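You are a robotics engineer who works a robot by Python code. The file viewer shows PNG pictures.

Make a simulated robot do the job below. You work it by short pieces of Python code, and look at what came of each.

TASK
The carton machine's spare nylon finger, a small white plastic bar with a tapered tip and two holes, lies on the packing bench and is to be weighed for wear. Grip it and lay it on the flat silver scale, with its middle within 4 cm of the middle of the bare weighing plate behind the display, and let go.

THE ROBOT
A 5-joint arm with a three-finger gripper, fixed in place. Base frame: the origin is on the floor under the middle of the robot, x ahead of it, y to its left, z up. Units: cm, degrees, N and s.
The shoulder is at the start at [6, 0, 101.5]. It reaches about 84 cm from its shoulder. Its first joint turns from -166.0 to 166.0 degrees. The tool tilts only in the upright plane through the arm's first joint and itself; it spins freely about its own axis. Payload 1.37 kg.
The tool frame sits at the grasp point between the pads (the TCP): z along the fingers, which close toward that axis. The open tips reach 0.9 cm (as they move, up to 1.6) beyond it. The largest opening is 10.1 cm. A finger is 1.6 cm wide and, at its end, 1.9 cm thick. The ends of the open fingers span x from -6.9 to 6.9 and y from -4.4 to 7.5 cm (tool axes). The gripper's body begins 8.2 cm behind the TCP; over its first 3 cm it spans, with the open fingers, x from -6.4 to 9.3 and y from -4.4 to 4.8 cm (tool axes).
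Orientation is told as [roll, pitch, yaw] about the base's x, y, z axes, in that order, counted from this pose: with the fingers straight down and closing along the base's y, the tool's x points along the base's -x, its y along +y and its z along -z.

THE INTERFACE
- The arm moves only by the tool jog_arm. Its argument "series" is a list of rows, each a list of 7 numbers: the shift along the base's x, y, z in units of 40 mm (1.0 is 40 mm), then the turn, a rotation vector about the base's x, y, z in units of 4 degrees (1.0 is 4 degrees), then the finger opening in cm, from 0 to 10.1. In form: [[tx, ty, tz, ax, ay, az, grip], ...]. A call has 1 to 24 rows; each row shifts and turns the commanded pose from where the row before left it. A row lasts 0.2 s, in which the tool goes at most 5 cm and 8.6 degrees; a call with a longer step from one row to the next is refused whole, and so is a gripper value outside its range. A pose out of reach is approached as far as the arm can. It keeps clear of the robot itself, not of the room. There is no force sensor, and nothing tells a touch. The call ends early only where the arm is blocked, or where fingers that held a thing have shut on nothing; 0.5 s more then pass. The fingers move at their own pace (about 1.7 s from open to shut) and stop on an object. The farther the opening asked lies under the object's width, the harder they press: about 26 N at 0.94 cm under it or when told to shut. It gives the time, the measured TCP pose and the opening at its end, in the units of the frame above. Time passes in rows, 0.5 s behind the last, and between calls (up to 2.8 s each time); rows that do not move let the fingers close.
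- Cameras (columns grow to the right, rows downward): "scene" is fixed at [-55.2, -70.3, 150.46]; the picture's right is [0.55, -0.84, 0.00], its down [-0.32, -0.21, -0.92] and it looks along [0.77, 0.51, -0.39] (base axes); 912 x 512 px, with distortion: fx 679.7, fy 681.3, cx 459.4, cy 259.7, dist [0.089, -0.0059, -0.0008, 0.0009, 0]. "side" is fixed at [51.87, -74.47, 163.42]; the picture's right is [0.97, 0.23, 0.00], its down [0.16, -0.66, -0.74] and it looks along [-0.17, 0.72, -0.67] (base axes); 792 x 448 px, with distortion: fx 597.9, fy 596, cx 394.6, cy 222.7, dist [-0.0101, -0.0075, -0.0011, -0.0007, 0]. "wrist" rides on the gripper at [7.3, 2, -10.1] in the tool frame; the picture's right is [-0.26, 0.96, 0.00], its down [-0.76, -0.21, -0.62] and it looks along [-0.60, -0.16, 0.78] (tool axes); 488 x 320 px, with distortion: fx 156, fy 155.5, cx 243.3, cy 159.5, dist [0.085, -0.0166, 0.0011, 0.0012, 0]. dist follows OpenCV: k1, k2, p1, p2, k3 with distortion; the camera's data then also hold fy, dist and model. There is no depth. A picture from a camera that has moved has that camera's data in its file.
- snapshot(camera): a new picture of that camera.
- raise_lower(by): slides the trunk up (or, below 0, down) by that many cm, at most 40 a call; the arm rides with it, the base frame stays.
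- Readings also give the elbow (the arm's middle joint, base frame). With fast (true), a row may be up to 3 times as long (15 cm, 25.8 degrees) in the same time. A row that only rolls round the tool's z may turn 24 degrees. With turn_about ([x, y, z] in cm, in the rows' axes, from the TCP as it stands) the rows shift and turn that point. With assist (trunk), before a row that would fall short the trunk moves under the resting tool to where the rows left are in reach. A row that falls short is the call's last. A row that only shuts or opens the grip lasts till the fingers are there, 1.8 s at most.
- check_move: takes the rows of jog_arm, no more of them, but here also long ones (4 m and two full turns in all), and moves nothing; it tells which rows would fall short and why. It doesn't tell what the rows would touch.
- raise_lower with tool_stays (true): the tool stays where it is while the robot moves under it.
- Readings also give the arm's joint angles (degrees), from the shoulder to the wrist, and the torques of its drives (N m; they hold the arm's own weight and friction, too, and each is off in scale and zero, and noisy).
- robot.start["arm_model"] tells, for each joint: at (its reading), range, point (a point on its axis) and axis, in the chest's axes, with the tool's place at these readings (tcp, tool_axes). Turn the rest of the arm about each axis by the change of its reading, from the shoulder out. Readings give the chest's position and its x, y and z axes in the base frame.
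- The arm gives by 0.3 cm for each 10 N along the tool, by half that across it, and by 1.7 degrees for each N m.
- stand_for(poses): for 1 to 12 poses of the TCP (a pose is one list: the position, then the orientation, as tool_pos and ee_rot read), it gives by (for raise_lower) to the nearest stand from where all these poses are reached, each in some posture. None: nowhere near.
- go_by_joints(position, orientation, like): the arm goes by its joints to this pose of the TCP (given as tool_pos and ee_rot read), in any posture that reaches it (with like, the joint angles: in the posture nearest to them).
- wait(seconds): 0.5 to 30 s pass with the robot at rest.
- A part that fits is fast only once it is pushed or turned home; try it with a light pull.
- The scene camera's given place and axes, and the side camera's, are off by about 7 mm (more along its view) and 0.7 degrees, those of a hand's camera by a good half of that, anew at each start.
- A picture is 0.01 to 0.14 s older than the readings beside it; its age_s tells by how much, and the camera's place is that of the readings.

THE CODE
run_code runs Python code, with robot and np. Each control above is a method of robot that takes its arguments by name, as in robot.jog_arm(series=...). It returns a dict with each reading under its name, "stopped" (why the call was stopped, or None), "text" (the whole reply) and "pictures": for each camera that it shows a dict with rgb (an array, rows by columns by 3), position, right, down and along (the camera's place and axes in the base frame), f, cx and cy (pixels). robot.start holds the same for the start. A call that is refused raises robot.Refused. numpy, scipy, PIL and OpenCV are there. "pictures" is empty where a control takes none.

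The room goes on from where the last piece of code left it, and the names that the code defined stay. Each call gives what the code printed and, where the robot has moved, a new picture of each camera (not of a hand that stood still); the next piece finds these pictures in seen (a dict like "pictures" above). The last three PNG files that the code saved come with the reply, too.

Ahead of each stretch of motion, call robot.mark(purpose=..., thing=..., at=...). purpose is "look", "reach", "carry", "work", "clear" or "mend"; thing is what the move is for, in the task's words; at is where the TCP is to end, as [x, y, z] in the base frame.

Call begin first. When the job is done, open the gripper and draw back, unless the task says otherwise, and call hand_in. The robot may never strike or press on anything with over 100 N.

Request:
begin()

```text
The code runs in /workdir/runs/start0.
t: 0.0
tool_pos: [44.54, 13.5, 114.03]
ee_rot: [-0.1, 0.0, 0.0]
finger_gap: 9.85
joint angles: [-19.0, 20.0, 0.0, 65.7, 0.0, 94.2, 19.0]
joint torques: [0.88, -12.99, 0.15, -3.31, 0.03, -0.08, 0.01]
elbow: [19.98, 4.67, 131.98]
trunk travel left (down, up): [-41.4, 17.6]
chest position: [0.07, 0.15, 101.45]
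chest axes: [[1.0, 0.0, 0.0002], [0.0, 1.0, -0.001], [-0.0002, 0.001, 1.0]]
at 0 s; pictures: scene, wrist, side
```

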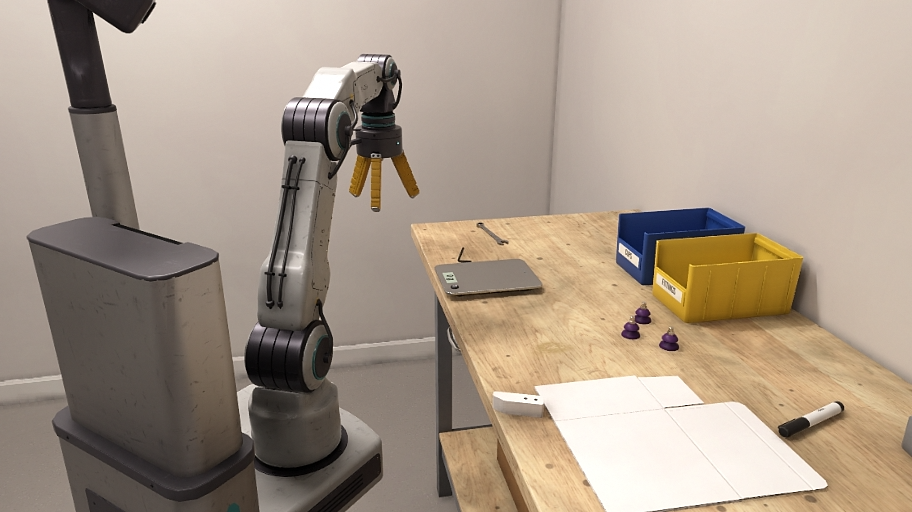

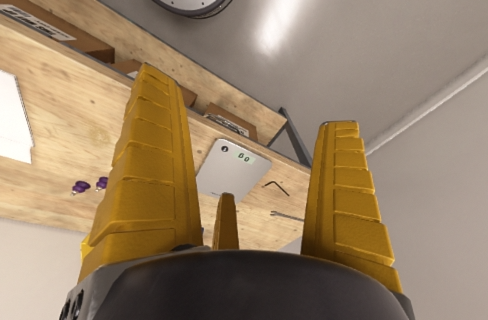

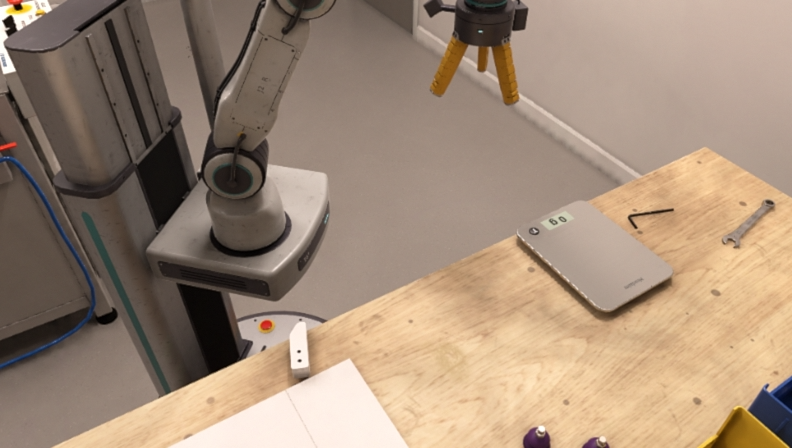

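```python
import cv2
from PIL import Image
S=robot.start
print({k:(v if k not in('pictures',) else None) for k,v in S.items()})
for c,p in S['pictures'].items():
    print(c,{k:v for k,v in p.items() if k!='rgb'})
def crop(p,x0,y0,x1,y1,s,name):
    im=Image.fromarray(p['rgb']).crop((x0,y0,x1,y1)).resize(((x1-x0)*s,(y1-y0)*s),Image.BICUBIC); im.save(name)
P=S['pictures']
crop(P['scene'],470,365,570,435,10,'a.png')
crop(P['side'],260,305,360,395,10,'b.png')
```

```text
{'stopped': None, 'text': 't: 0.0\ntool_pos: [44.54, 13.5, 114.03]\nee_rot: [-0.1, 0.0, 0.0]\nfinger_gap: 9.85\njoint angles: [-19.0, 20.0, 0.0, 65.7, 0.0, 94.2, 19.0]\njoint torques: [0.88, -12.99, 0.15, -3.31, 0.03, -0.08, 0.01]\nelbow: [19.98, 4.67, 131.98]\ntrunk travel left (down, up): [-41.4, 17.6]\nchest position: [0.07, 0.15, 101.45]\nchest axes: [[1.0, 0.0, 0.0002], [0.0, 1.0, -0.001], [-0.0002, 0.001, 1.0]]', 't': 0.0, 'tool_pos': [44.54, 13.5, 114.03], 'ee_rot': [-0.1, 0.0, 0.0], 'finger_gap': 9.85, 'joint angles': [-19.0, 20.0, 0.0, 65.7, 0.0, 94.2, 19.0], 'joint torques': [0.88, -12.99, 0.15, -3.31, 0.03, -0.08, 0.01], 'elbow': [19.98, 4.67, 131.98], 'trunk travel left (down, up)': [-41.4, 17.6], 'chest position': [0.07, 0.15, 101.45], 'chest axes': [[1.0, 0.0, 0.0002], [0.0, 1.0, -0.001], [-0.0002, 0.001, 1.0]], 'pictures': None, 'arm_model': {'at': [-19.05, 20.02, 0.0, 65.74, 0.0, 94.25, 19.04], 'range': [[-164.0, 164.0], [-84.0, 118.0], [0.0, 0.0], [2.0, 147.0], [0.0, 0.0], [-115.0, 115.0], [-172.0, 172.0]], 'point': [[6.01, -0.09, -15.63], [6.02, -0.1, 0.01], [9.3, 1.02, 9.53], [20.06, 4.71, 30.55], [27.76, 7.37, 34.66], [44.63, 13.19, 35.99], [44.63, 13.2, 28.99]], 'axis': [[-0.0002, 0.001, -1.0], [-0.3263, 0.9453, 0.001], [0.0, 0.0, 0.0], [-0.3263, 0.9453, 0.001], [0.0, 0.0, 0.0], [-0.3263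, 0.9453, 0.001], [-0.0003, 0.001, -1.0]], 'slides': [False, False, False, False, False, False, False], 'tcp': [44.63, 13.21, 12.5], 'tool_axes': [[-1.0, -0.0001, 0.0003], [-0.0001, 1.0, 0.001], [-0.0003, 0.001, -1.0]]}}
scene {'position': array([-55.2 , -70.3 , 150.46]), 'right': array([ 0.548 , -0.8365,  0.    ]), 'down': array([-0.3222, -0.2111, -0.9229]), 'along': array([ 0.7719,  0.5057, -0.3852]), 'f': 679.7, 'cx': 459.4, 'cy': 259.7, 'fy': 681.3, 'dist': array([ 0.089 , -0.0059, -0.0008,  0.0009,  0.    ]), 'model': 'radial', 'age_s': 0.047}
wrist {'position': array([ 37.2 ,  15.33, 124.21]), 'right': array([ 2.640e-01,  9.645e-01, -1.000e-04]), 'down': array([ 0.7564, -0.2069,  0.6205]), 'along': array([ 0.5985, -0.1639, -0.7842]), 'f': 156.0, 'cx': 243.3, 'cy': 159.5, 'fy': 155.5, 'dist': array([ 0.085 , -0.0166,  0.0011,  0.0012,  0.    ]), 'model': 'radial', 'age_s': 0.048}
side {'position': array([ 51.87, -74.47, 163.42]), 'right': array([0.9721, 0.2346, 0.    ]), 'down': array([ 0.1582, -0.6555, -0.7385]), 'along': array([-0.1732,  0.7178, -0.6743]), 'f': 597.9, 'cx': 394.6, 'cy': 222.7, 'fy': 596.0, 'dist': array([-0.0101, -0.0075, -0.0011, -0.0007,  0.    ]), 'model': 'radial', 'age_s': 0.033}
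at 0 s; pictures: a.png, b.png
```

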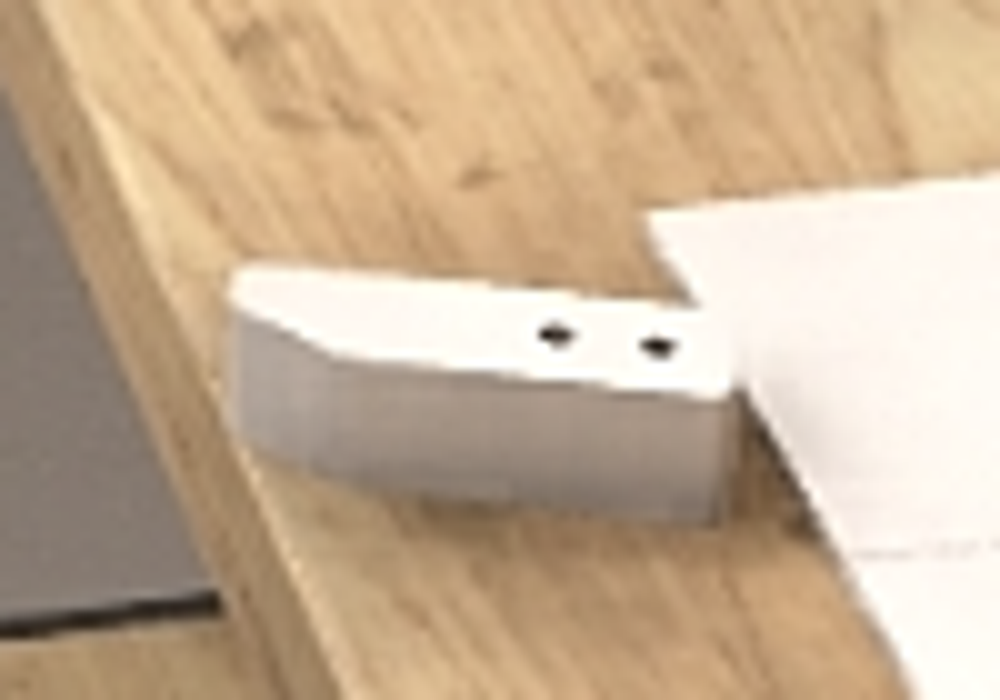

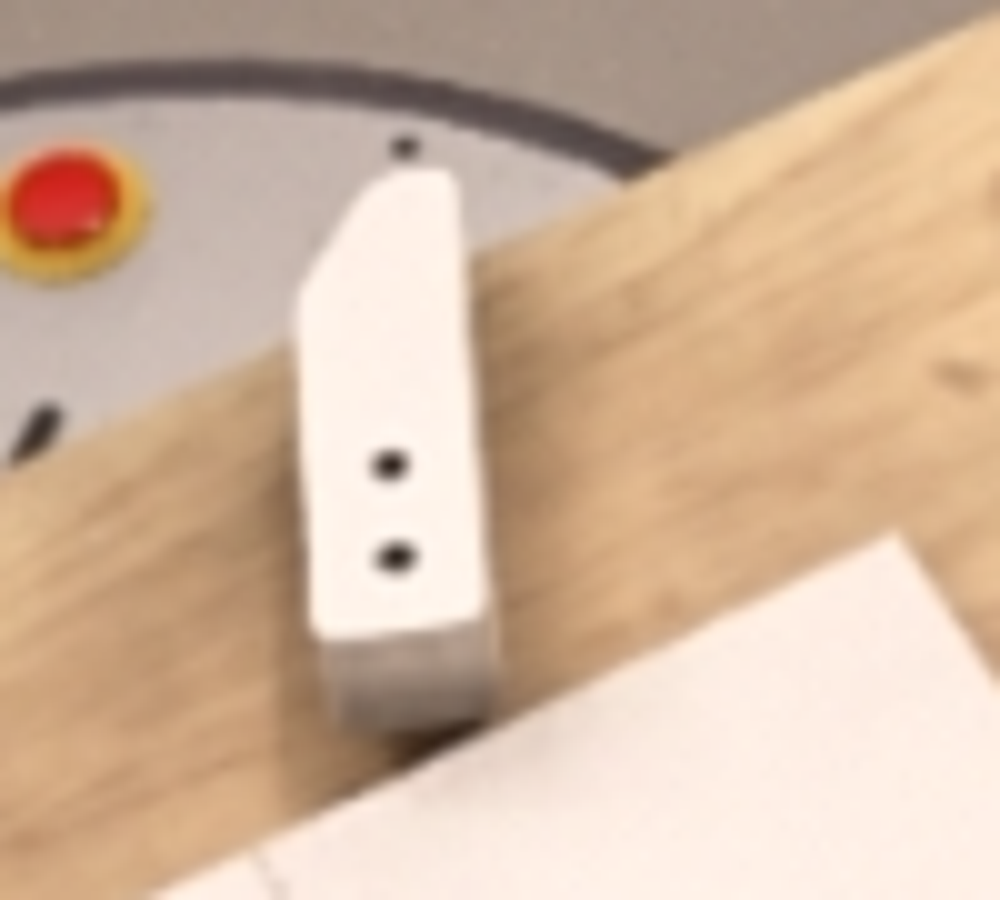

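```python
crop(P['scene'],405,210,555,310,8,'a.png')
crop(P['side'],505,135,792,325,4,'b.png')
crop(P['wrist'],160,110,320,240,7,'c.png')
```

```text
at 0 s; pictures: a.png, b.png, c.png
```

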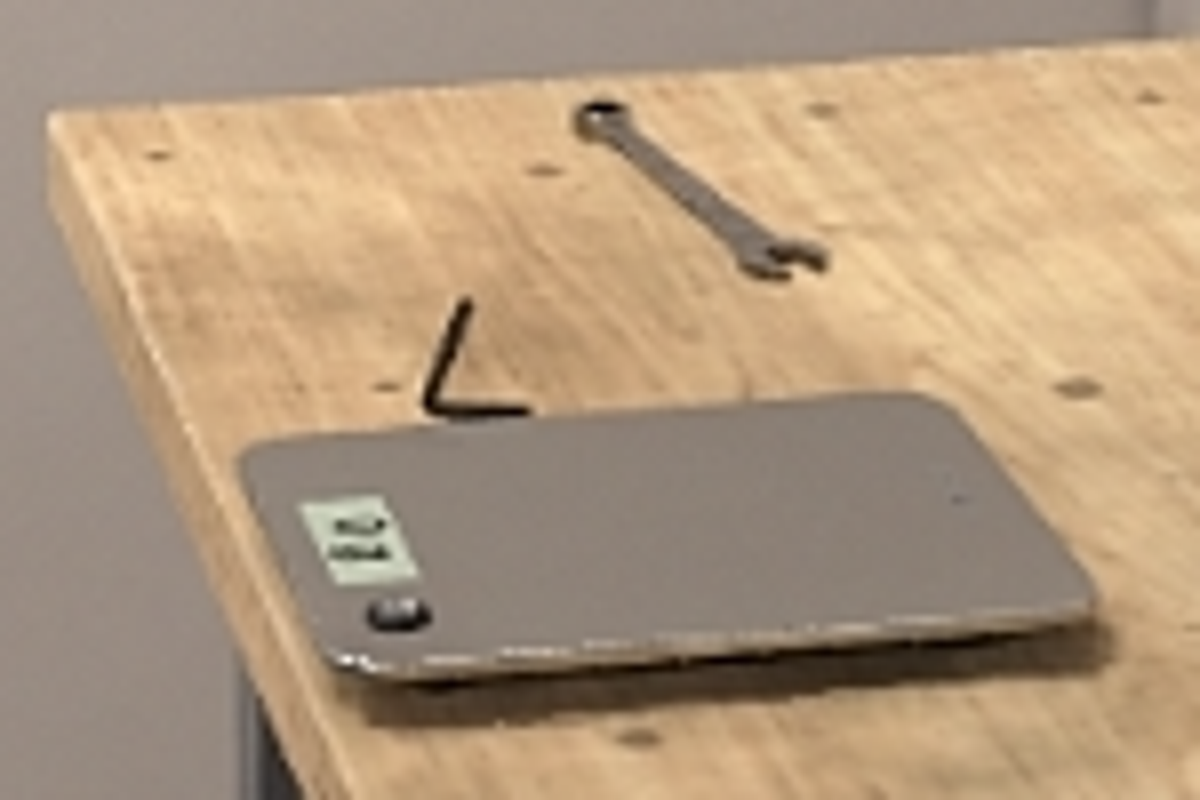

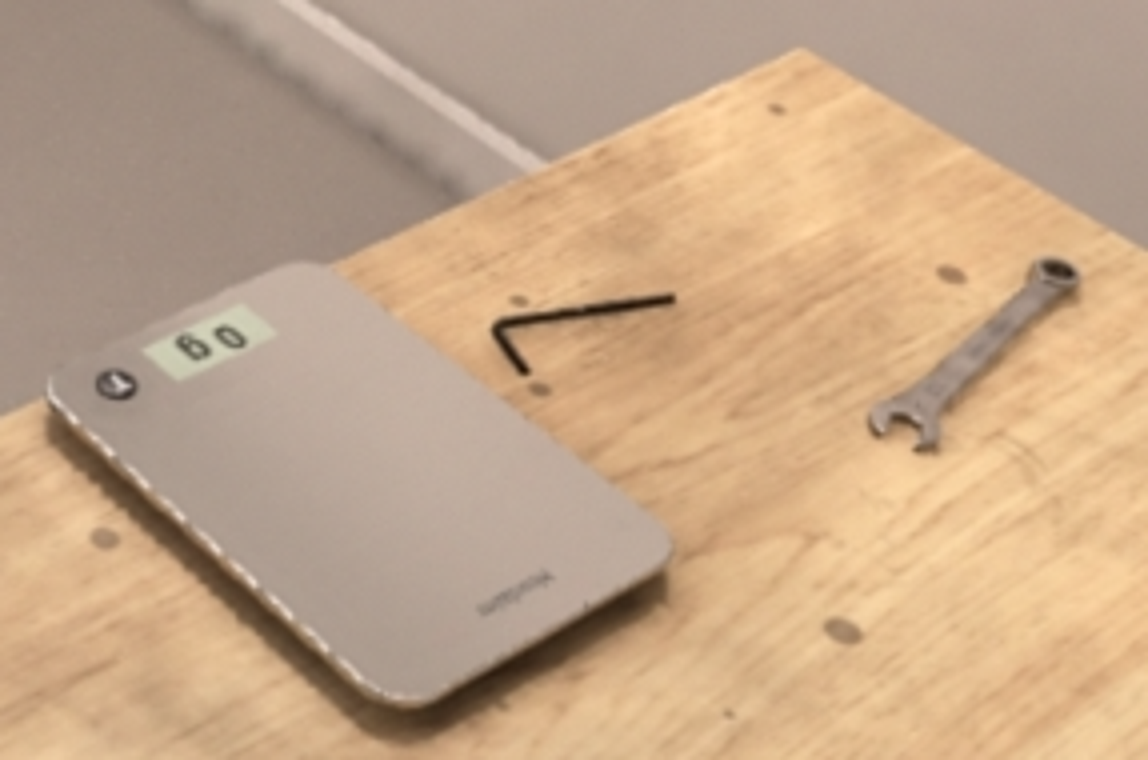

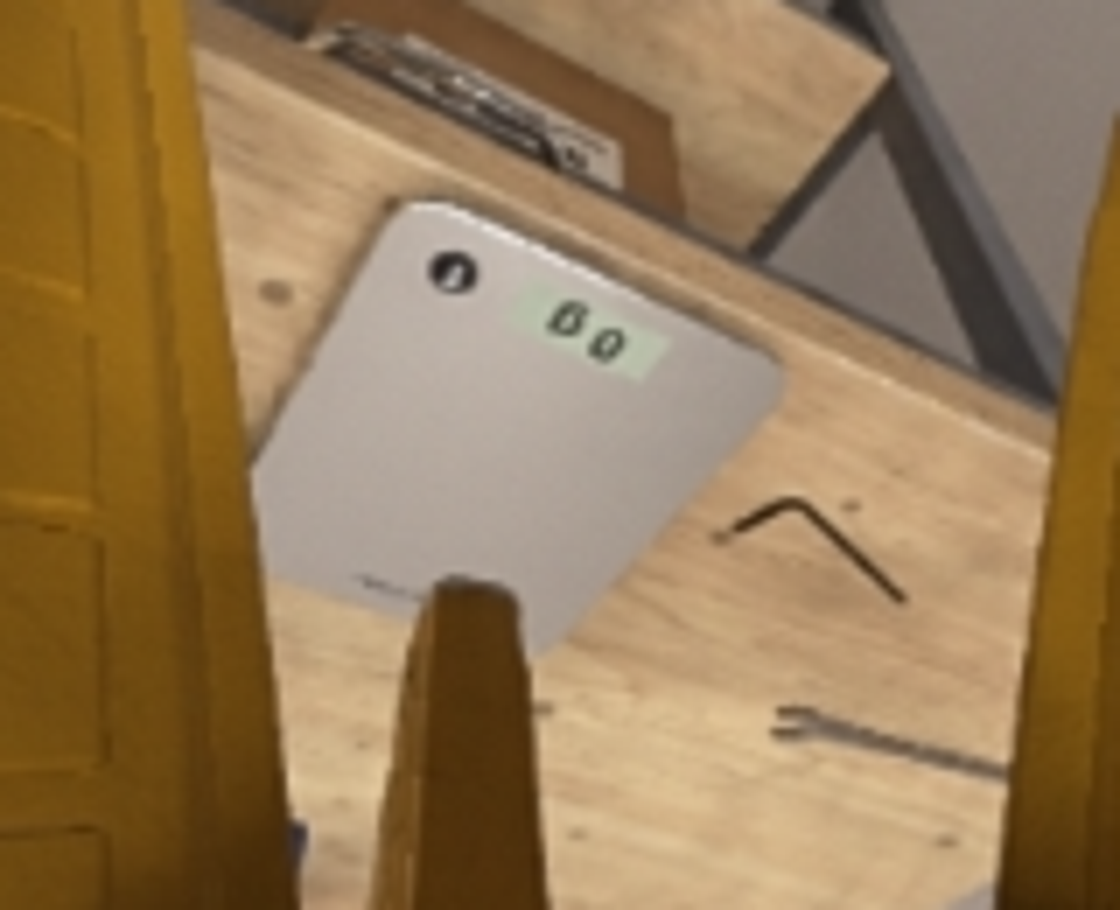

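```python
def K(p): return np.array([[p['f'],0,p['cx']],[0,p['fy'],p['cy']],[0,0,1]])
def Rm(p): return np.array([p['right'],p['down'],p['along']])
def ray(p,uv):
    n=cv2.undistortPointsIter(np.array([[uv]],float),K(p),np.array(p['dist']),None,None,(3,100,1e-9))[0,0]
    d=Rm(p).T@np.array([n[0],n[1],1]); return np.array(p['position'],float),d/np.linalg.norm(d)
def proj(p,X):
    X=np.atleast_2d(np.array(X,float)); c=(X-p['position'])@Rm(p).T
    return cv2.projectPoints(c,np.zeros(3),np.zeros(3),K(p),np.array(p['dist']))[0][:,0]
def tri(obs):
    A=np.zeros((3,3));b=np.zeros(3)
    for p,uv in obs:
        o,d=ray(p,uv);M=np.eye(3)-np.outer(d,d);A+=M;b+=M@o
    X=np.linalg.solve(A,b)
    return X,[np.round(proj(p,X)[0]-uv,1) for p,uv in obs]
def onz(p,uv,z):
    o,d=ray(p,uv);return o+d*(z-o[2])/d[2]
def cv(x0,y0,s): return lambda x,y:(x0+x/s-.5,y0+y/s-.5)
s1=cv(470,365,10);d1=cv(260,305,10);s2=cv(405,210,8);d2=cv(505,135,4);w2=cv(160,110,7)
pts={
'hole1':dict(scene=s1(556,334),side=d1(390,465)),
'hole2':dict(scene=s1(658,346),side=d1(396,557)),
'cartcorner':dict(scene=s1(645,212),side=d1(897,533)),
'button':dict(scene=s2(398,611),side=d2(116,384),wrist=w2(453,272)),
'disp':dict(scene=s2(360,540),side=d2(209,342),wrist=w2(587,333)),
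'hexbend':dict(scene=s2(431,407),side=d2(497,327),wrist=w2(795,501)),
'hexend':dict(scene=s2(467,299),side=d2(675,298),wrist=w2(905,602)),
'hexshort':dict(scene=s2(530,411),side=d2(526,374),wrist=w2(735,530)),
'knot1':dict(scene=s2(638,738),side=d2(104,539),wrist=w2(275,292)),
'knot2':dict(scene=s2(1077,387),side=d2(843,631),wrist=w2(538,709)),
'knot3':dict(scene=s2(386,386),side=d2(519,301),wrist=w2(851,506)),
'knot4':dict(scene=s2(543,170),side=d2(951,274)),
'knot5':dict(scene=s2(158,155),side=d2(777,109)),
'tablecorner':dict(scene=s2(50,113),side=d2(803,47)),
'ring':dict(scene=s2(602,110),side=d2(1056,271)),
}
for k,v in pts.items():
    X,e=tri([(P[c],uv) for c,uv in v.items()]);print(k,X.round(2),e)
crop(P['scene'],335,110,435,220,9,'a.png')
crop(P['side'],415,0,545,115,8,'b.png')
crop(P['wrist'],0,0,488,320,3,'c.png')
```

```text
hole1 [ 26.06 -28.37  89.93] [array([-5.5, -5.4]), array([-1.8,  8.1])]
hole2 [ 26.68 -29.83  89.89] [array([-5.6, -5.3]), array([-1.8,  8.2])]
cartcorner [ 33.06 -26.37  87.69] [array([-5.4, -5.3]), array([-1.7,  8.4])]
button [57.56  5.04 89.86] [array([-0.5, -9.2]), array([-2.2,  9.6]), array([ 1.7, -3.3])]
disp [61.61  9.05 89.64] [array([-0.5, -9.6]), array([-1.5,  9.7]), array([ 1.4, -3.7])]
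hexbend [74.92 15.39 87.78] [array([-0.5, -9.5]), array([-1.6,  9.5]), array([ 1. , -3.5])]
hexend [83.25 19.49 87.85] [array([-0.5, -9.5]), array([-1.5,  9.3]), array([ 0.6, -3.6])]
hexshort [76.01 12.38 87.9 ] [array([-0.2, -9.3]), array([-1.8,  9.1]), array([ 1. , -3.5])]
knot1 [57.77 -2.6  87.98] [array([-0.2, -9.4]), array([-2.9,  9.4]), array([ 1.9, -3.2])]
knot2 [87.54 -0.67 87.82] [array([ 0.5, -9.8]), array([-4.3,  9.7]), array([ 1.5, -3.1])]
knot3 [76.12 17.85 87.55] [array([-0.4, -9.5]), array([-1.4,  9.4]), array([ 0.9, -3.6])]
knot4 [97.53 26.71 85.74] [array([-4. , -6.4]), array([-1.7, 10.7])]
knot5 [90.7  38.45 86.11] [array([-3.8, -6.7]), array([-1.7, 10.2])]
tablecorner [92.9  44.92 85.9 ] [array([-3.8, -6.9]), array([-1.8, 10.4])]
ring [102.13  27.1   86.53] [array([-3.8, -6.3]), array([-1.8, 10.8])]
at 0 s; pictures: a.png, b.png, c.png
```

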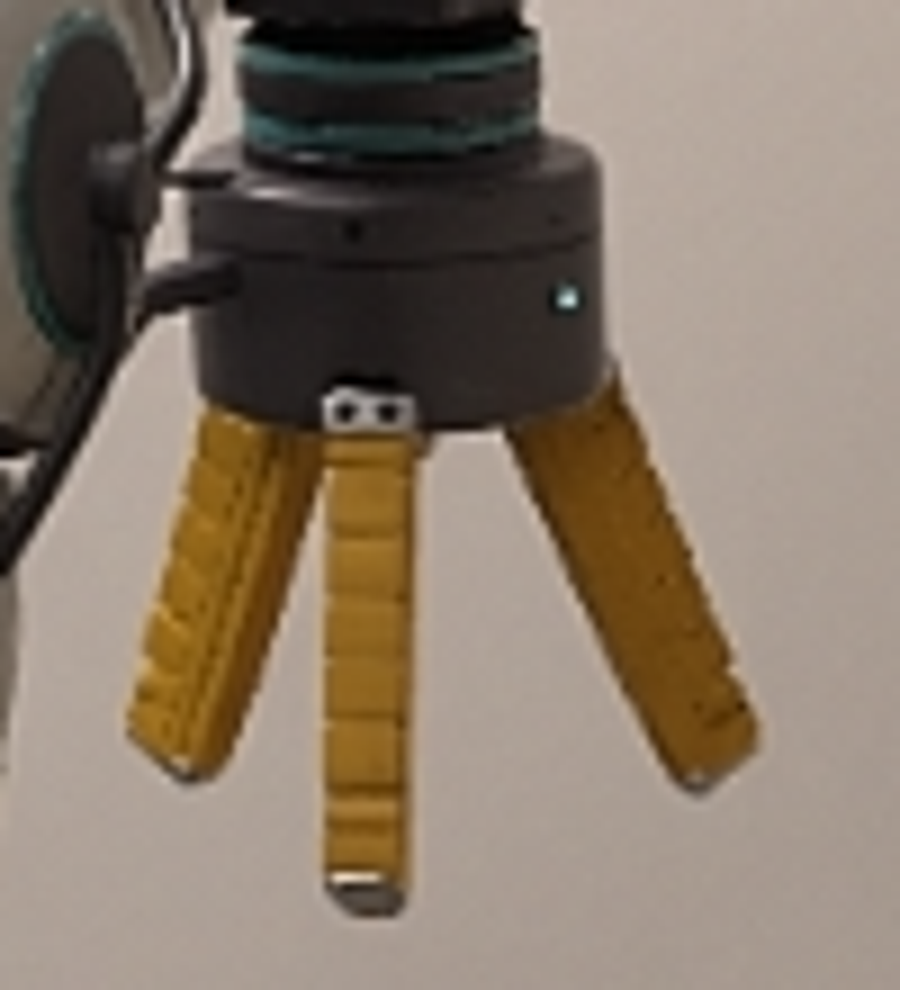

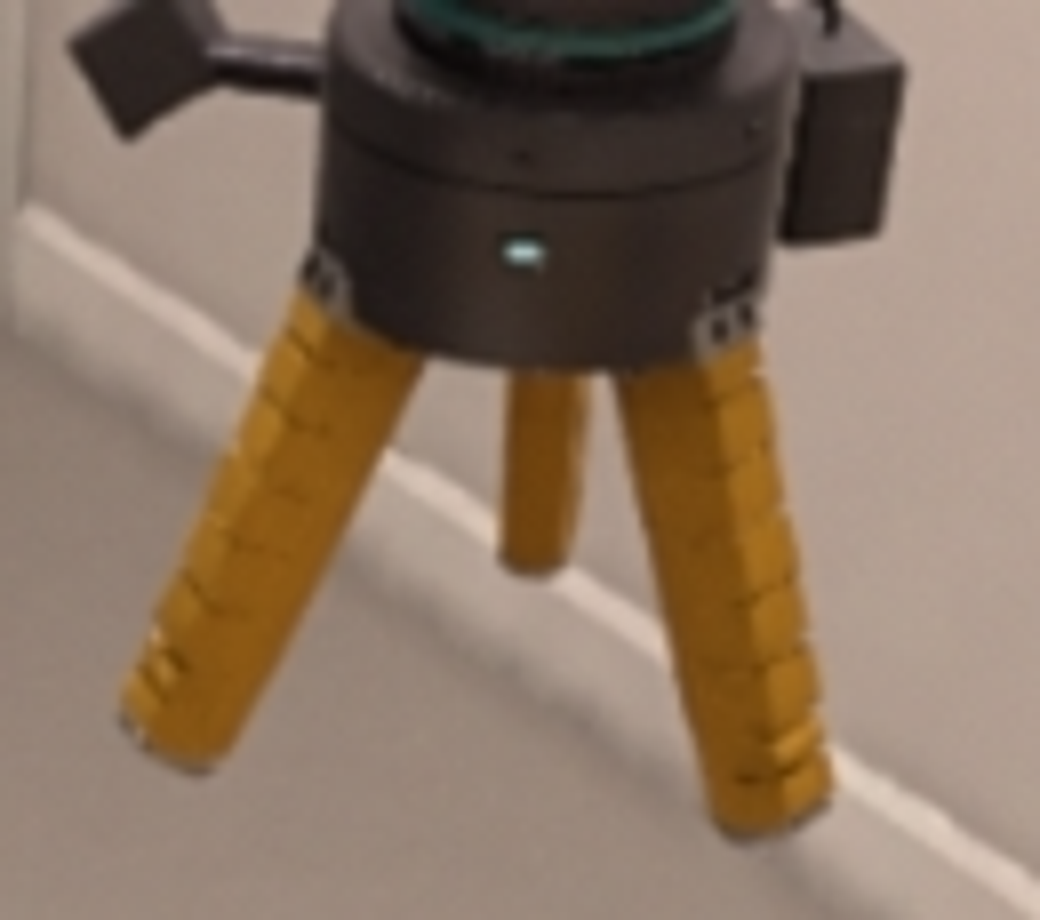

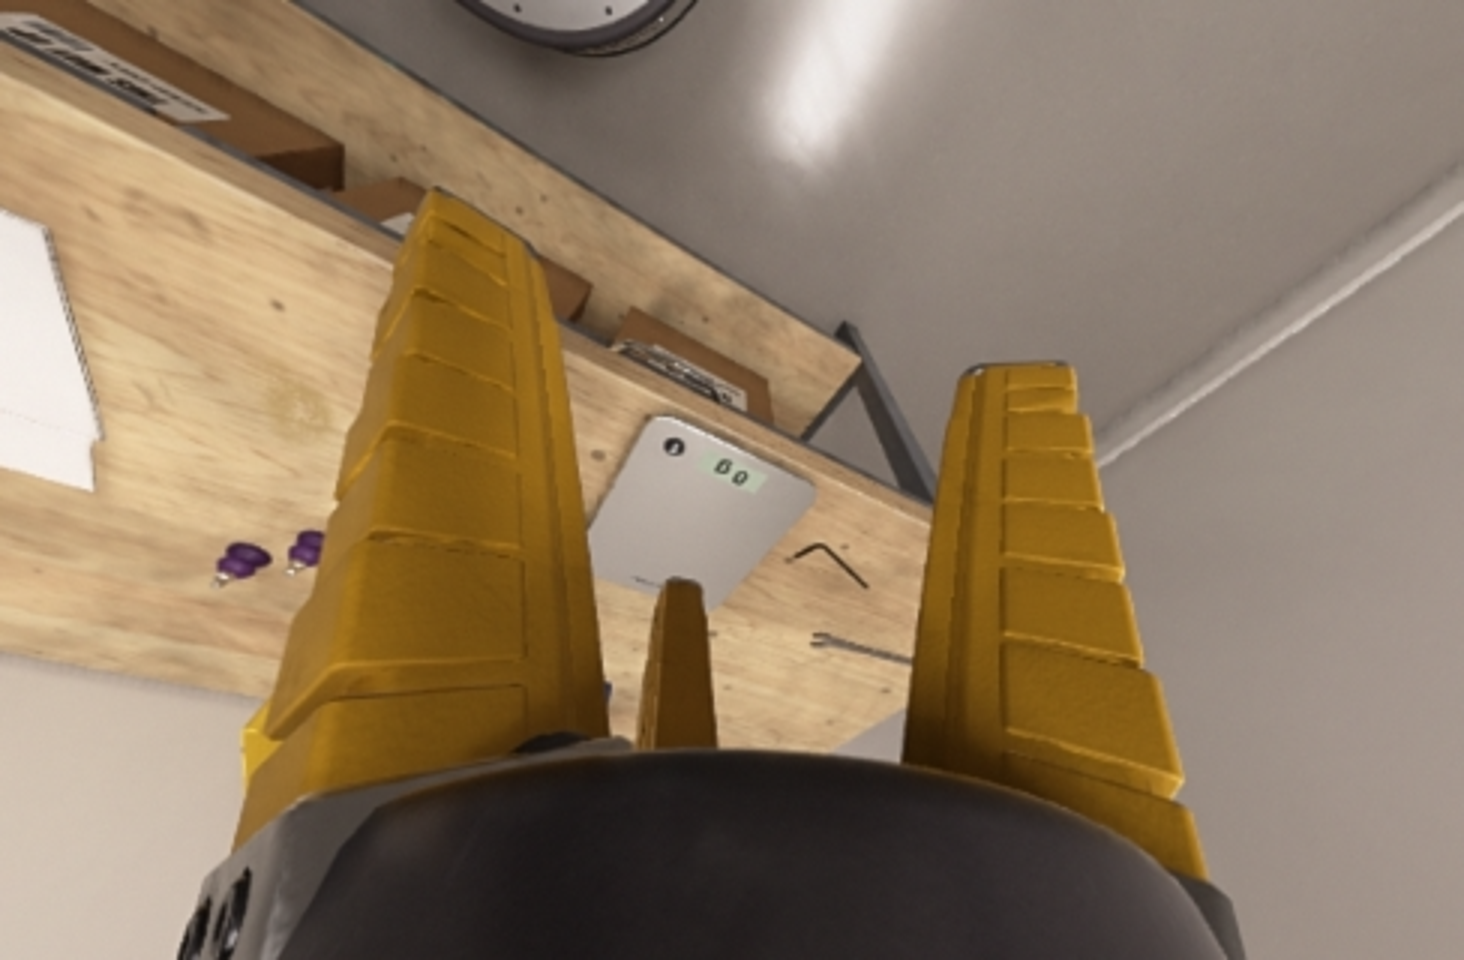

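```python
crop(P['scene'],470,285,730,425,5,'a.png')
crop(P['side'],330,248,660,448,4,'b.png')
crop(P['wrist'],0,50,130,210,7,'c.png')
```

```text
at 0 s; pictures: a.png, b.png, c.png
```

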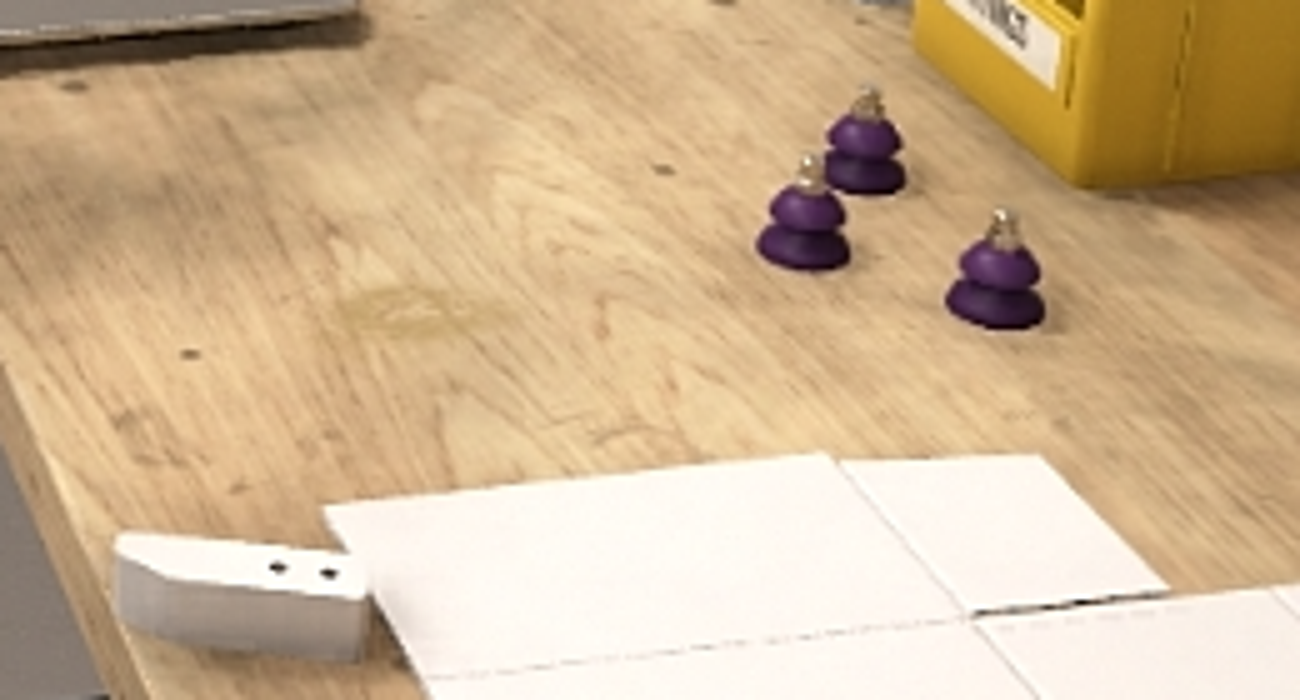

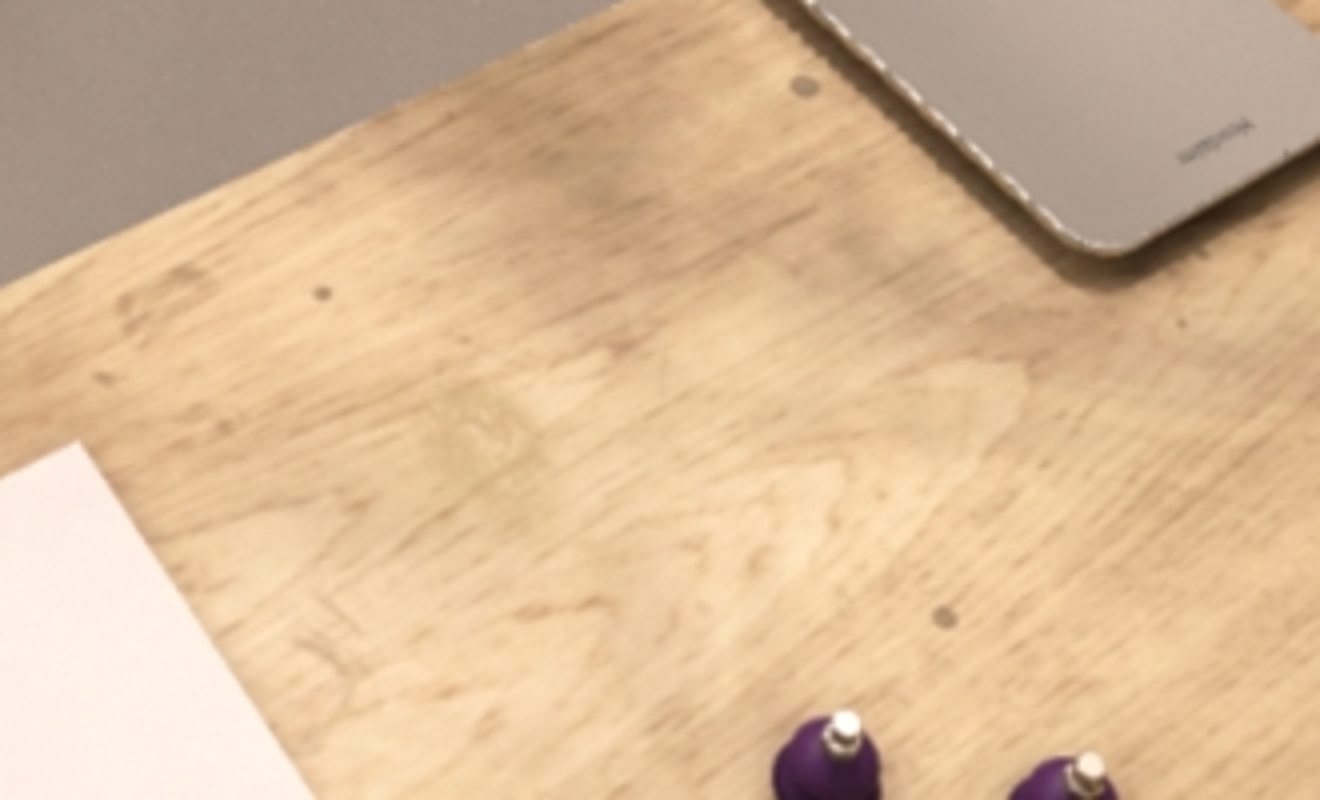

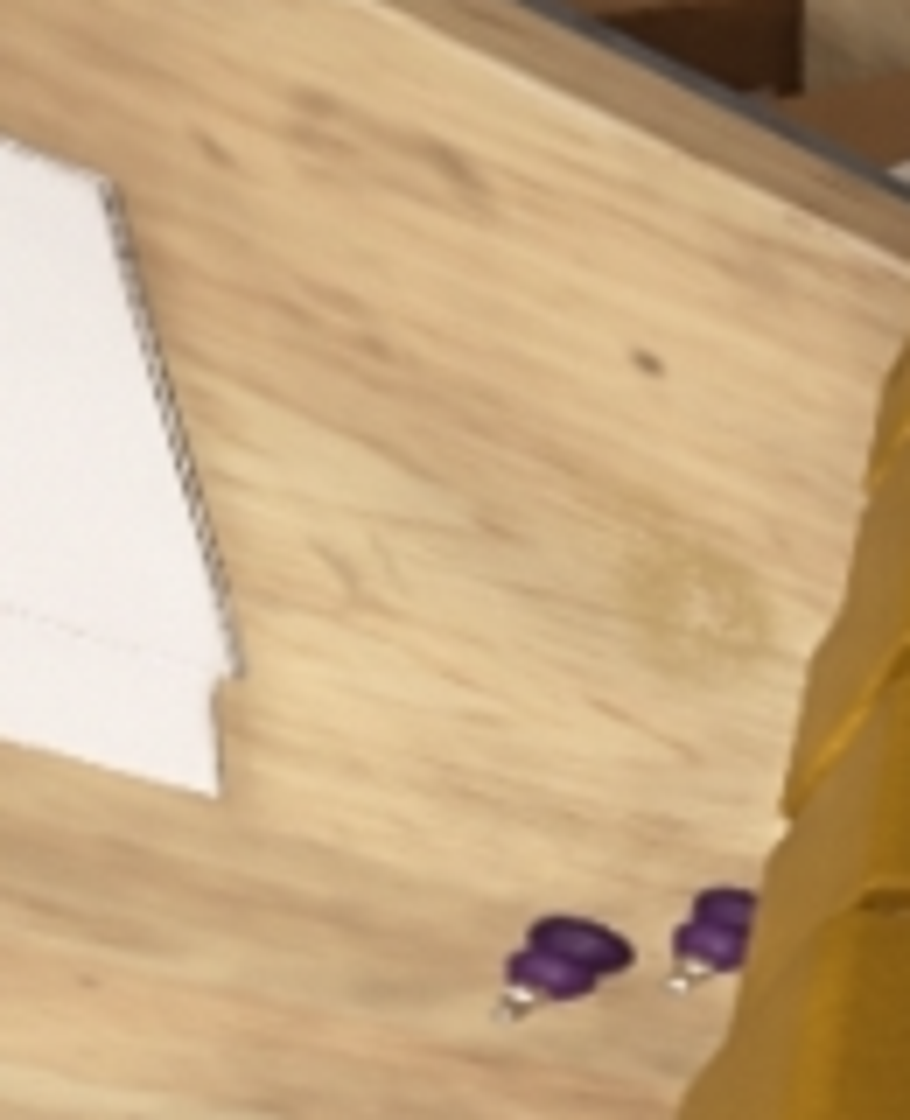

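```python
from scipy.optimize import least_squares
from scipy.spatial.transform import Rotation as Ro
s3=cv(470,285,5);d3=cv(330,248,4);w3=cv(0,50,7);s4=cv(335,110,9);d4=cv(415,0,8)
pts['cartcorner']['wrist']=w3(101,180)
pts.update({
'knot6':dict(scene=s3(191,354),side=d3(322,293),wrist=w3(647,362)),
'knot7':dict(scene=s3(663,169),side=d3(945,617)),
'knot8':dict(scene=s3(238,488),side=d3(104,378),wrist=w3(213,147)),
'cup1':dict(scene=s3(807,158),side=d3(846,722),wrist=w3(677,987)),
'cup2':dict(scene=s3(870,90),side=d3(1089,764)),
'cup3':dict(scene=s3(1004,212),wrist=w3(505,1012)),
'cart2':dict(scene=s3(826,453),wrist=w3(230,675)),
'cart3':dict(scene=s3(1038,455),wrist=w3(217,798)),
})
R0=np.diag([-1.,1,-1])
def toolR(e): return Ro.from_euler('xyz',e,degrees=True).as_matrix()@R0
views={'scene':('scene',P['scene']),'side':('side',P['side']),'wrist':('wrist',P['wrist'])}
def adj(p,x):
    q=dict(p);R=Rm(p);q['position']=np.array(p['position'])+R.T@x[:3]
    R2=Ro.from_rotvec(np.radians(x[3:])).as_matrix()@R
    q['right'],q['down'],q['along']=R2;return q
T0=(np.array(S['tool_pos']),toolR(S['ee_rot']))
# tool features: name, pose, view, uv, sigma
tf=[('A',T0,'scene',s4(172,765),1.),('B',T0,'scene',s4(367,897),.7),('C',T0,'scene',s4(722,770),1.),
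    ('B',T0,'side',d4(168,748),1.),('C',T0,'side',d4(772,818),1.2),('A',T0,'side',d4(535,550),2),
    ('LED',T0,'scene',s4(567,297),.5),('LED',T0,'side',d4(523,252),.5)]
cams=['scene','side','wrist']
def solve(verbose=True):
    names=list(pts)
    X0=np.array([tri([(views[c][1],uv) for c,uv in pts[k].items()])[0] for k in names])
    x0=np.r_[np.zeros(18),87.8,6.6,0.5,4.3,-10.3,X0.ravel()]
    def res(x):
        cx={c:x[6*i:6*i+6] for i,c in enumerate(cams)}
        V={v:adj(p,cx[c]) for v,(c,p) in views.items()}
        zt,r,zz,rl,zl=x[18:23];X=x[23:].reshape(-1,3);out=[]
        for c in cams:
            s=0.55 if c=='wrist' else 1
            out+=list(cx[c]/(s*np.array([.5,.5,.9,.55,.55,.55])))
        for k,Xi in zip(names,X):
            for v,uv in pts[k].items(): out+=list((proj(V[v],Xi)[0]-uv)/0.4)
            if k.startswith('knot') or k=='tablecorner': out.append((Xi[2]-zt)/0.03)
        F={'A':[0,r,zz],'B':[.866*r,-.5*r,zz],'C':[-.866*r,-.5*r,zz],'LED':[0,-rl,zl]}
        for n,(t,R),v,uv,sg in tf: out+=list((proj(V[v],t+R@F[n])[0]-uv)/sg)
        out+=[(r-6.6)/.2,(zz-.5)/.2,(rl-4.3)/.3]
        return np.array(out)
    sol=least_squares(res,x0);x=sol.x
    cov=np.linalg.inv(sol.jac.T@sol.jac);sd=np.sqrt(np.diag(cov))
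    cx={c:x[6*i:6*i+6] for i,c in enumerate(cams)}
    V={v:adj(p,cx[c]) for v,(c,p) in views.items()}
    XX=dict(zip(names,x[23:].reshape(-1,3)))
    if verbose:
        print('chi2',2*sol.cost,'dof',len(sol.fun)-len(x));print({c:v.round(2) for c,v in cx.items()});print(x[18:23].round(2),sd[18:23].round(2))
        for i,k in enumerate(names): print(k,XX[k].round(2),sd[23+3*i:26+3*i].round(2),{v:tuple((proj(V[v],XX[k])[0]-uv).round(1).tolist()) for v,uv in pts[k].items()})
        print(sol.fun[-3-2*len(tf):].round(1))
    return cx,V,XX,x[18]
cx,V,XX,zt=solve()
```

```text
chi2 36.315560257211054 dof 70
{'scene': array([-0.24, -1.06, -0.35, -1.11, -0.08, -0.03]), 'side': array([-0.11,  0.26,  0.59,  0.05, -0.2 ,  0.16]), 'wrist': array([ 0.18,  0.13,  0.18,  0.35, -0.23,  0.15])}
[ 89.83   6.93   0.63   4.53 -11.  ] [0.24 0.09 0.17 0.14 0.19]
hole1 [ 27.04 -28.61  92.18] [0.17 0.24 0.24] {'scene': (0.0, 0.0), 'side': (0.0, -0.0)}
hole2 [ 27.66 -30.06  92.17] [0.17 0.25 0.24] {'scene': (-0.1, -0.1), 'side': (-0.0, 0.1)}
cartcorner [ 33.85 -26.71  90.18] [0.15 0.23 0.24] {'scene': (-0.2, 0.0), 'side': (-0.1, 0.1), 'wrist': (-0.0, 0.2)}
button [57.77  5.08 91.84] [0.15 0.17 0.24] {'scene': (0.0, 0.1), 'side': (-0.0, -0.0), 'wrist': (0.0, 0.1)}
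disp [61.66  8.96 91.72] [0.17 0.18 0.24] {'scene': (-0.1, -0.2), 'side': (0.2, 0.0), 'wrist': (-0.1, -0.3)}
hexbend [74.71 15.13 90.03] [0.24 0.22 0.26] {'scene': (-0.1, 0.0), 'side': (0.0, 0.0), 'wrist': (-0.0, 0.1)}
hexend [82.89 19.12 90.15] [0.29 0.25 0.26] {'scene': (-0.1, 0.2), 'side': (0.1, -0.1), 'wrist': (-0.2, 0.1)}
hexshort [75.84 12.18 90.07] [0.24 0.21 0.25] {'scene': (0.1, 0.4), 'side': (0.1, -0.3), 'wrist': (-0.1, 0.0)}
knot1 [58.11 -2.41 89.83] [0.16 0.17 0.24] {'scene': (0.1, 0.1), 'side': (0.0, -0.0), 'wrist': (0.1, -0.1)}
knot2 [87.57 -0.53 89.83] [0.31 0.23 0.24] {'scene': (0.2, 0.0), 'side': (-0.2, 0.1), 'wrist': (0.5, 0.2)}
knot3 [75.87 17.53 89.83] [0.24 0.22 0.24] {'scene': (0.0, 0.0), 'side': (-0.0, -0.0), 'wrist': (0.0, 0.0)}
knot4 [96.01 24.43 89.83] [0.37 0.3  0.24] {'scene': (-0.0, -0.2), 'side': (-0.0, 0.1)}
knot5 [89.67 36.32 89.83] [0.34 0.33 0.24] {'scene': (-0.1, 0.3), 'side': (0.1, 0.0)}
tablecorner [91.73 42.51 89.82] [0.36 0.36 0.24] {'scene': (0.0, -0.3), 'side': (-0.1, 0.0)}
ring [100.41  24.73  90.68] [0.41 0.35 0.28] {'scene': (-0.0, -0.0), 'side': (-0.0, 0.0)}
knot6 [ 40.88 -17.78  89.83] [0.13 0.2  0.24] {'scene': (-0.0, -0.1), 'side': (-0.0, 0.1), 'wrist': (0.1, -0.1)}
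knot7 [ 64.58 -26.35  89.82] [0.2  0.24 0.24] {'scene': (0.2, -0.1), 'side': (-0.1, -0.1)}
knot8 [ 33.87 -23.56  89.82] [0.15 0.22 0.24] {'scene': (0.1, -0.2), 'side': (-0.0, 0.0), 'wrist': (0.0, -0.1)}
cup1 [ 61.02 -33.3   93.61] [0.19 0.27 0.25] {'scene': (0.4, 0.2), 'side': (0.1, -0.3), 'wrist': (0.0, -0.2)}
cup2 [ 68.41 -33.05  93.6 ] [0.22 0.27 0.27] {'scene': (-0.3, -0.2), 'side': (-0.0, 0.2)}
cup3 [ 60.66 -40.75  93.58] [0.22 0.3  0.26] {'scene': (-0.1, 0.3), 'wrist': (-0.0, 0.4)}
cart2 [ 46.43 -39.47  90.16] [0.19 0.29 0.26] {'scene': (-0.0, 0.0), 'wrist': (-0.0, 0.1)}
cart3 [ 50.47 -45.43  90.11] [0.21 0.32 0.27] {'scene': (0.1, -0.1), 'wrist': (0.0, -0.3)}
[ 0.9 -1.   0.1  0.3 -1.1 -0.6  0.7  0.1  0.2  0.7  0.2 -0.4 -0.3 -0.
 -0.2 -0.   1.6  0.7  0.8]
at 0 s; pictures: none, as the robot has not moved
```

```python
zb=92.18
for n,uv in dict(bl=(315,642),br=(488,615),tr=(455,168),tl=(385,172),sh=(297,297)).items(): print(n,onz(V['side'],d1(*uv),zb).round(2))
for n,uv in dict(bl=(728,400),tr=(245,265),tl=(228,300),sh=(335,355)).items(): print(n,onz(V['scene'],s1(*uv),zb).round(2))
print('bottom',onz(V['scene'],s1(718,525),zt).round(2),onz(V['side'],d1(335,735),zt).round(2))
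def ortho(p,x0,x1,y0,y1,z,s,grid=5):
    xs=np.arange(x0,x1,1/s);ys=np.arange(y1,y0,-1/s);gx,gy=np.meshgrid(xs,ys)
    uv=proj(p,np.c_[gx.ravel(),gy.ravel(),np.full(gx.size,z)]).reshape(*gx.shape,2).astype(np.float32)
    im=cv2.remap(p['rgb'],uv[...,0],uv[...,1],cv2.INTER_CUBIC).copy()
    for x in range(int(np.ceil(x0/grid)*grid),int(x1),grid):
        cv2.line(im,(int((x-x0)*s),0),(int((x-x0)*s),im.shape[0]),(0,120,255),1);cv2.putText(im,str(x),(int((x-x0)*s)+2,12),0,.45,(255,0,0),1)
    for y in range(int(np.ceil(y0/grid)*grid),int(y1),grid):
        cv2.line(im,(0,int((y1-y)*s)),(im.shape[1],int((y1-y)*s)),(0,120,255),1);cv2.putText(im,str(y),(2,int((y1-y)*s)-2),0,.45,(255,0,0),1)
    return im
Image.fromarray(np.hstack([ortho(V[c],18,38,-38,-18,zb,30,2) for c in('scene','side')])).save('a.png')
Image.fromarray(np.hstack([ortho(V[c],50,85,-15,20,91.7,15) for c in('scene','side','wrist')])).save('b.png')
```

```text
bl [ 27.07 -31.65  92.18]
br [ 29.24 -30.66  92.18]
tr [ 26.13 -23.38  92.18]
tl [ 25.15 -23.7   92.18]
sh [ 24.71 -26.16  92.18]
bl [ 26.89 -31.67  92.18]
tr [ 26.05 -23.55  92.18]
tl [ 25.03 -23.84  92.18]
sh [ 24.62 -26.02  92.18]
bottom [ 26.98 -31.56  89.83] [ 27.07 -31.61  89.83]
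at 0 s; pictures: a.png, b.png
```

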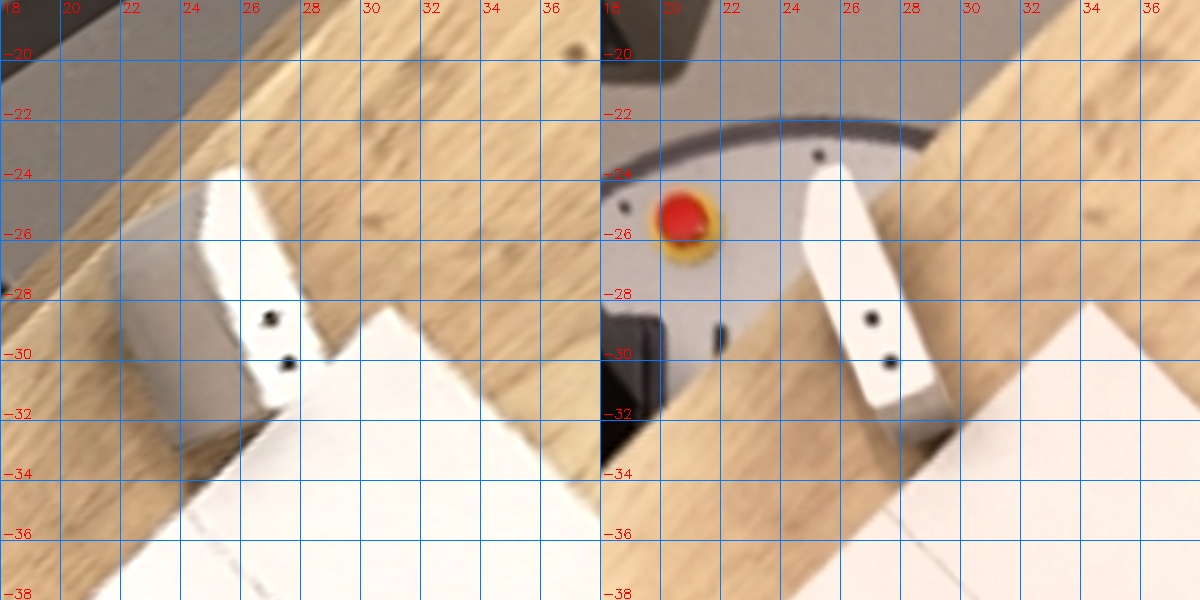

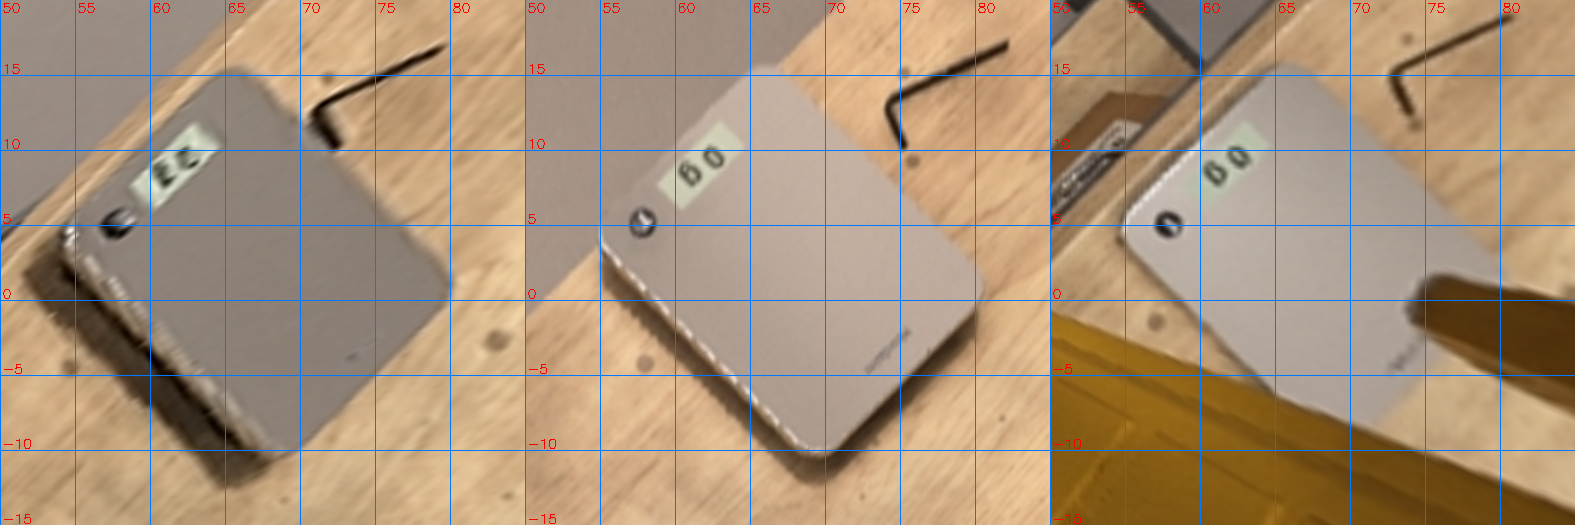

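```python
SH=np.array([6.08,0.1])
def pose(az,r,z,tilt,spin):
    a=np.radians(az);p=np.array([SH[0]+r*np.cos(a),SH[1]+r*np.sin(a),z])
    R=(Ro.from_euler('z',az,degrees=True)*Ro.from_euler('y',-tilt,degrees=True)*Ro.from_euler('z',spin,degrees=True))
    return p,R
def cyl(p): d=np.array(p[:2])-SH; return [np.degrees(np.arctan2(d[1],d[0])),np.hypot(*d),p[2]]
def lst(q): p,R=pose(*q); return [*p.round(2).tolist(),*R.as_euler('xyz',degrees=True).round(2).tolist()]
u=np.array([-0.393,0.92,0]);ty=np.array([0.92,0.393,0]);back=np.array([28.1,-31.17,0])
g=back+3.7*u-0.75*ty;g[2]=92.1
c=cyl(g);TILT=7;SPIN=-66.9-c[0]
qg=np.array(c+[TILT,SPIN]);print(qg,lst(qg),pose(*qg)[1].as_matrix()@R0)
for x in(67.5,68,68.5,69):
  for t in (0,5,7,9):
    qp=np.array(cyl([x,0.6,94.0])+[t,SPIN])
    r=robot.stand_for(poses=[lst(qp)]);print(x,t,r.get('text'))
```

```text
[-54.78549852  34.46852537  92.1          7.         -12.11450148] [25.96, -28.06, 92.1, 1.48, -6.84, -66.99] [[-0.38813466  0.91891946  0.07027463]
 [ 0.91386733  0.39361516 -0.09956713]
 [-0.11915533  0.02557624 -0.99254615]]
67.5 0 by: None
67.5 5 by: None
67.5 7 by: None
67.5 9 by: None
68 0 by: None
68 5 by: None
68 7 by: None
68 9 by: None
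68.5 0 by: None
68.5 5 by: None
68.5 7 by: None
68.5 9 by: None
69 0 by: None
69 5 by: None
69 7 by: None
69 9 by: None
at 0 s; pictures: scene, wrist, side
```

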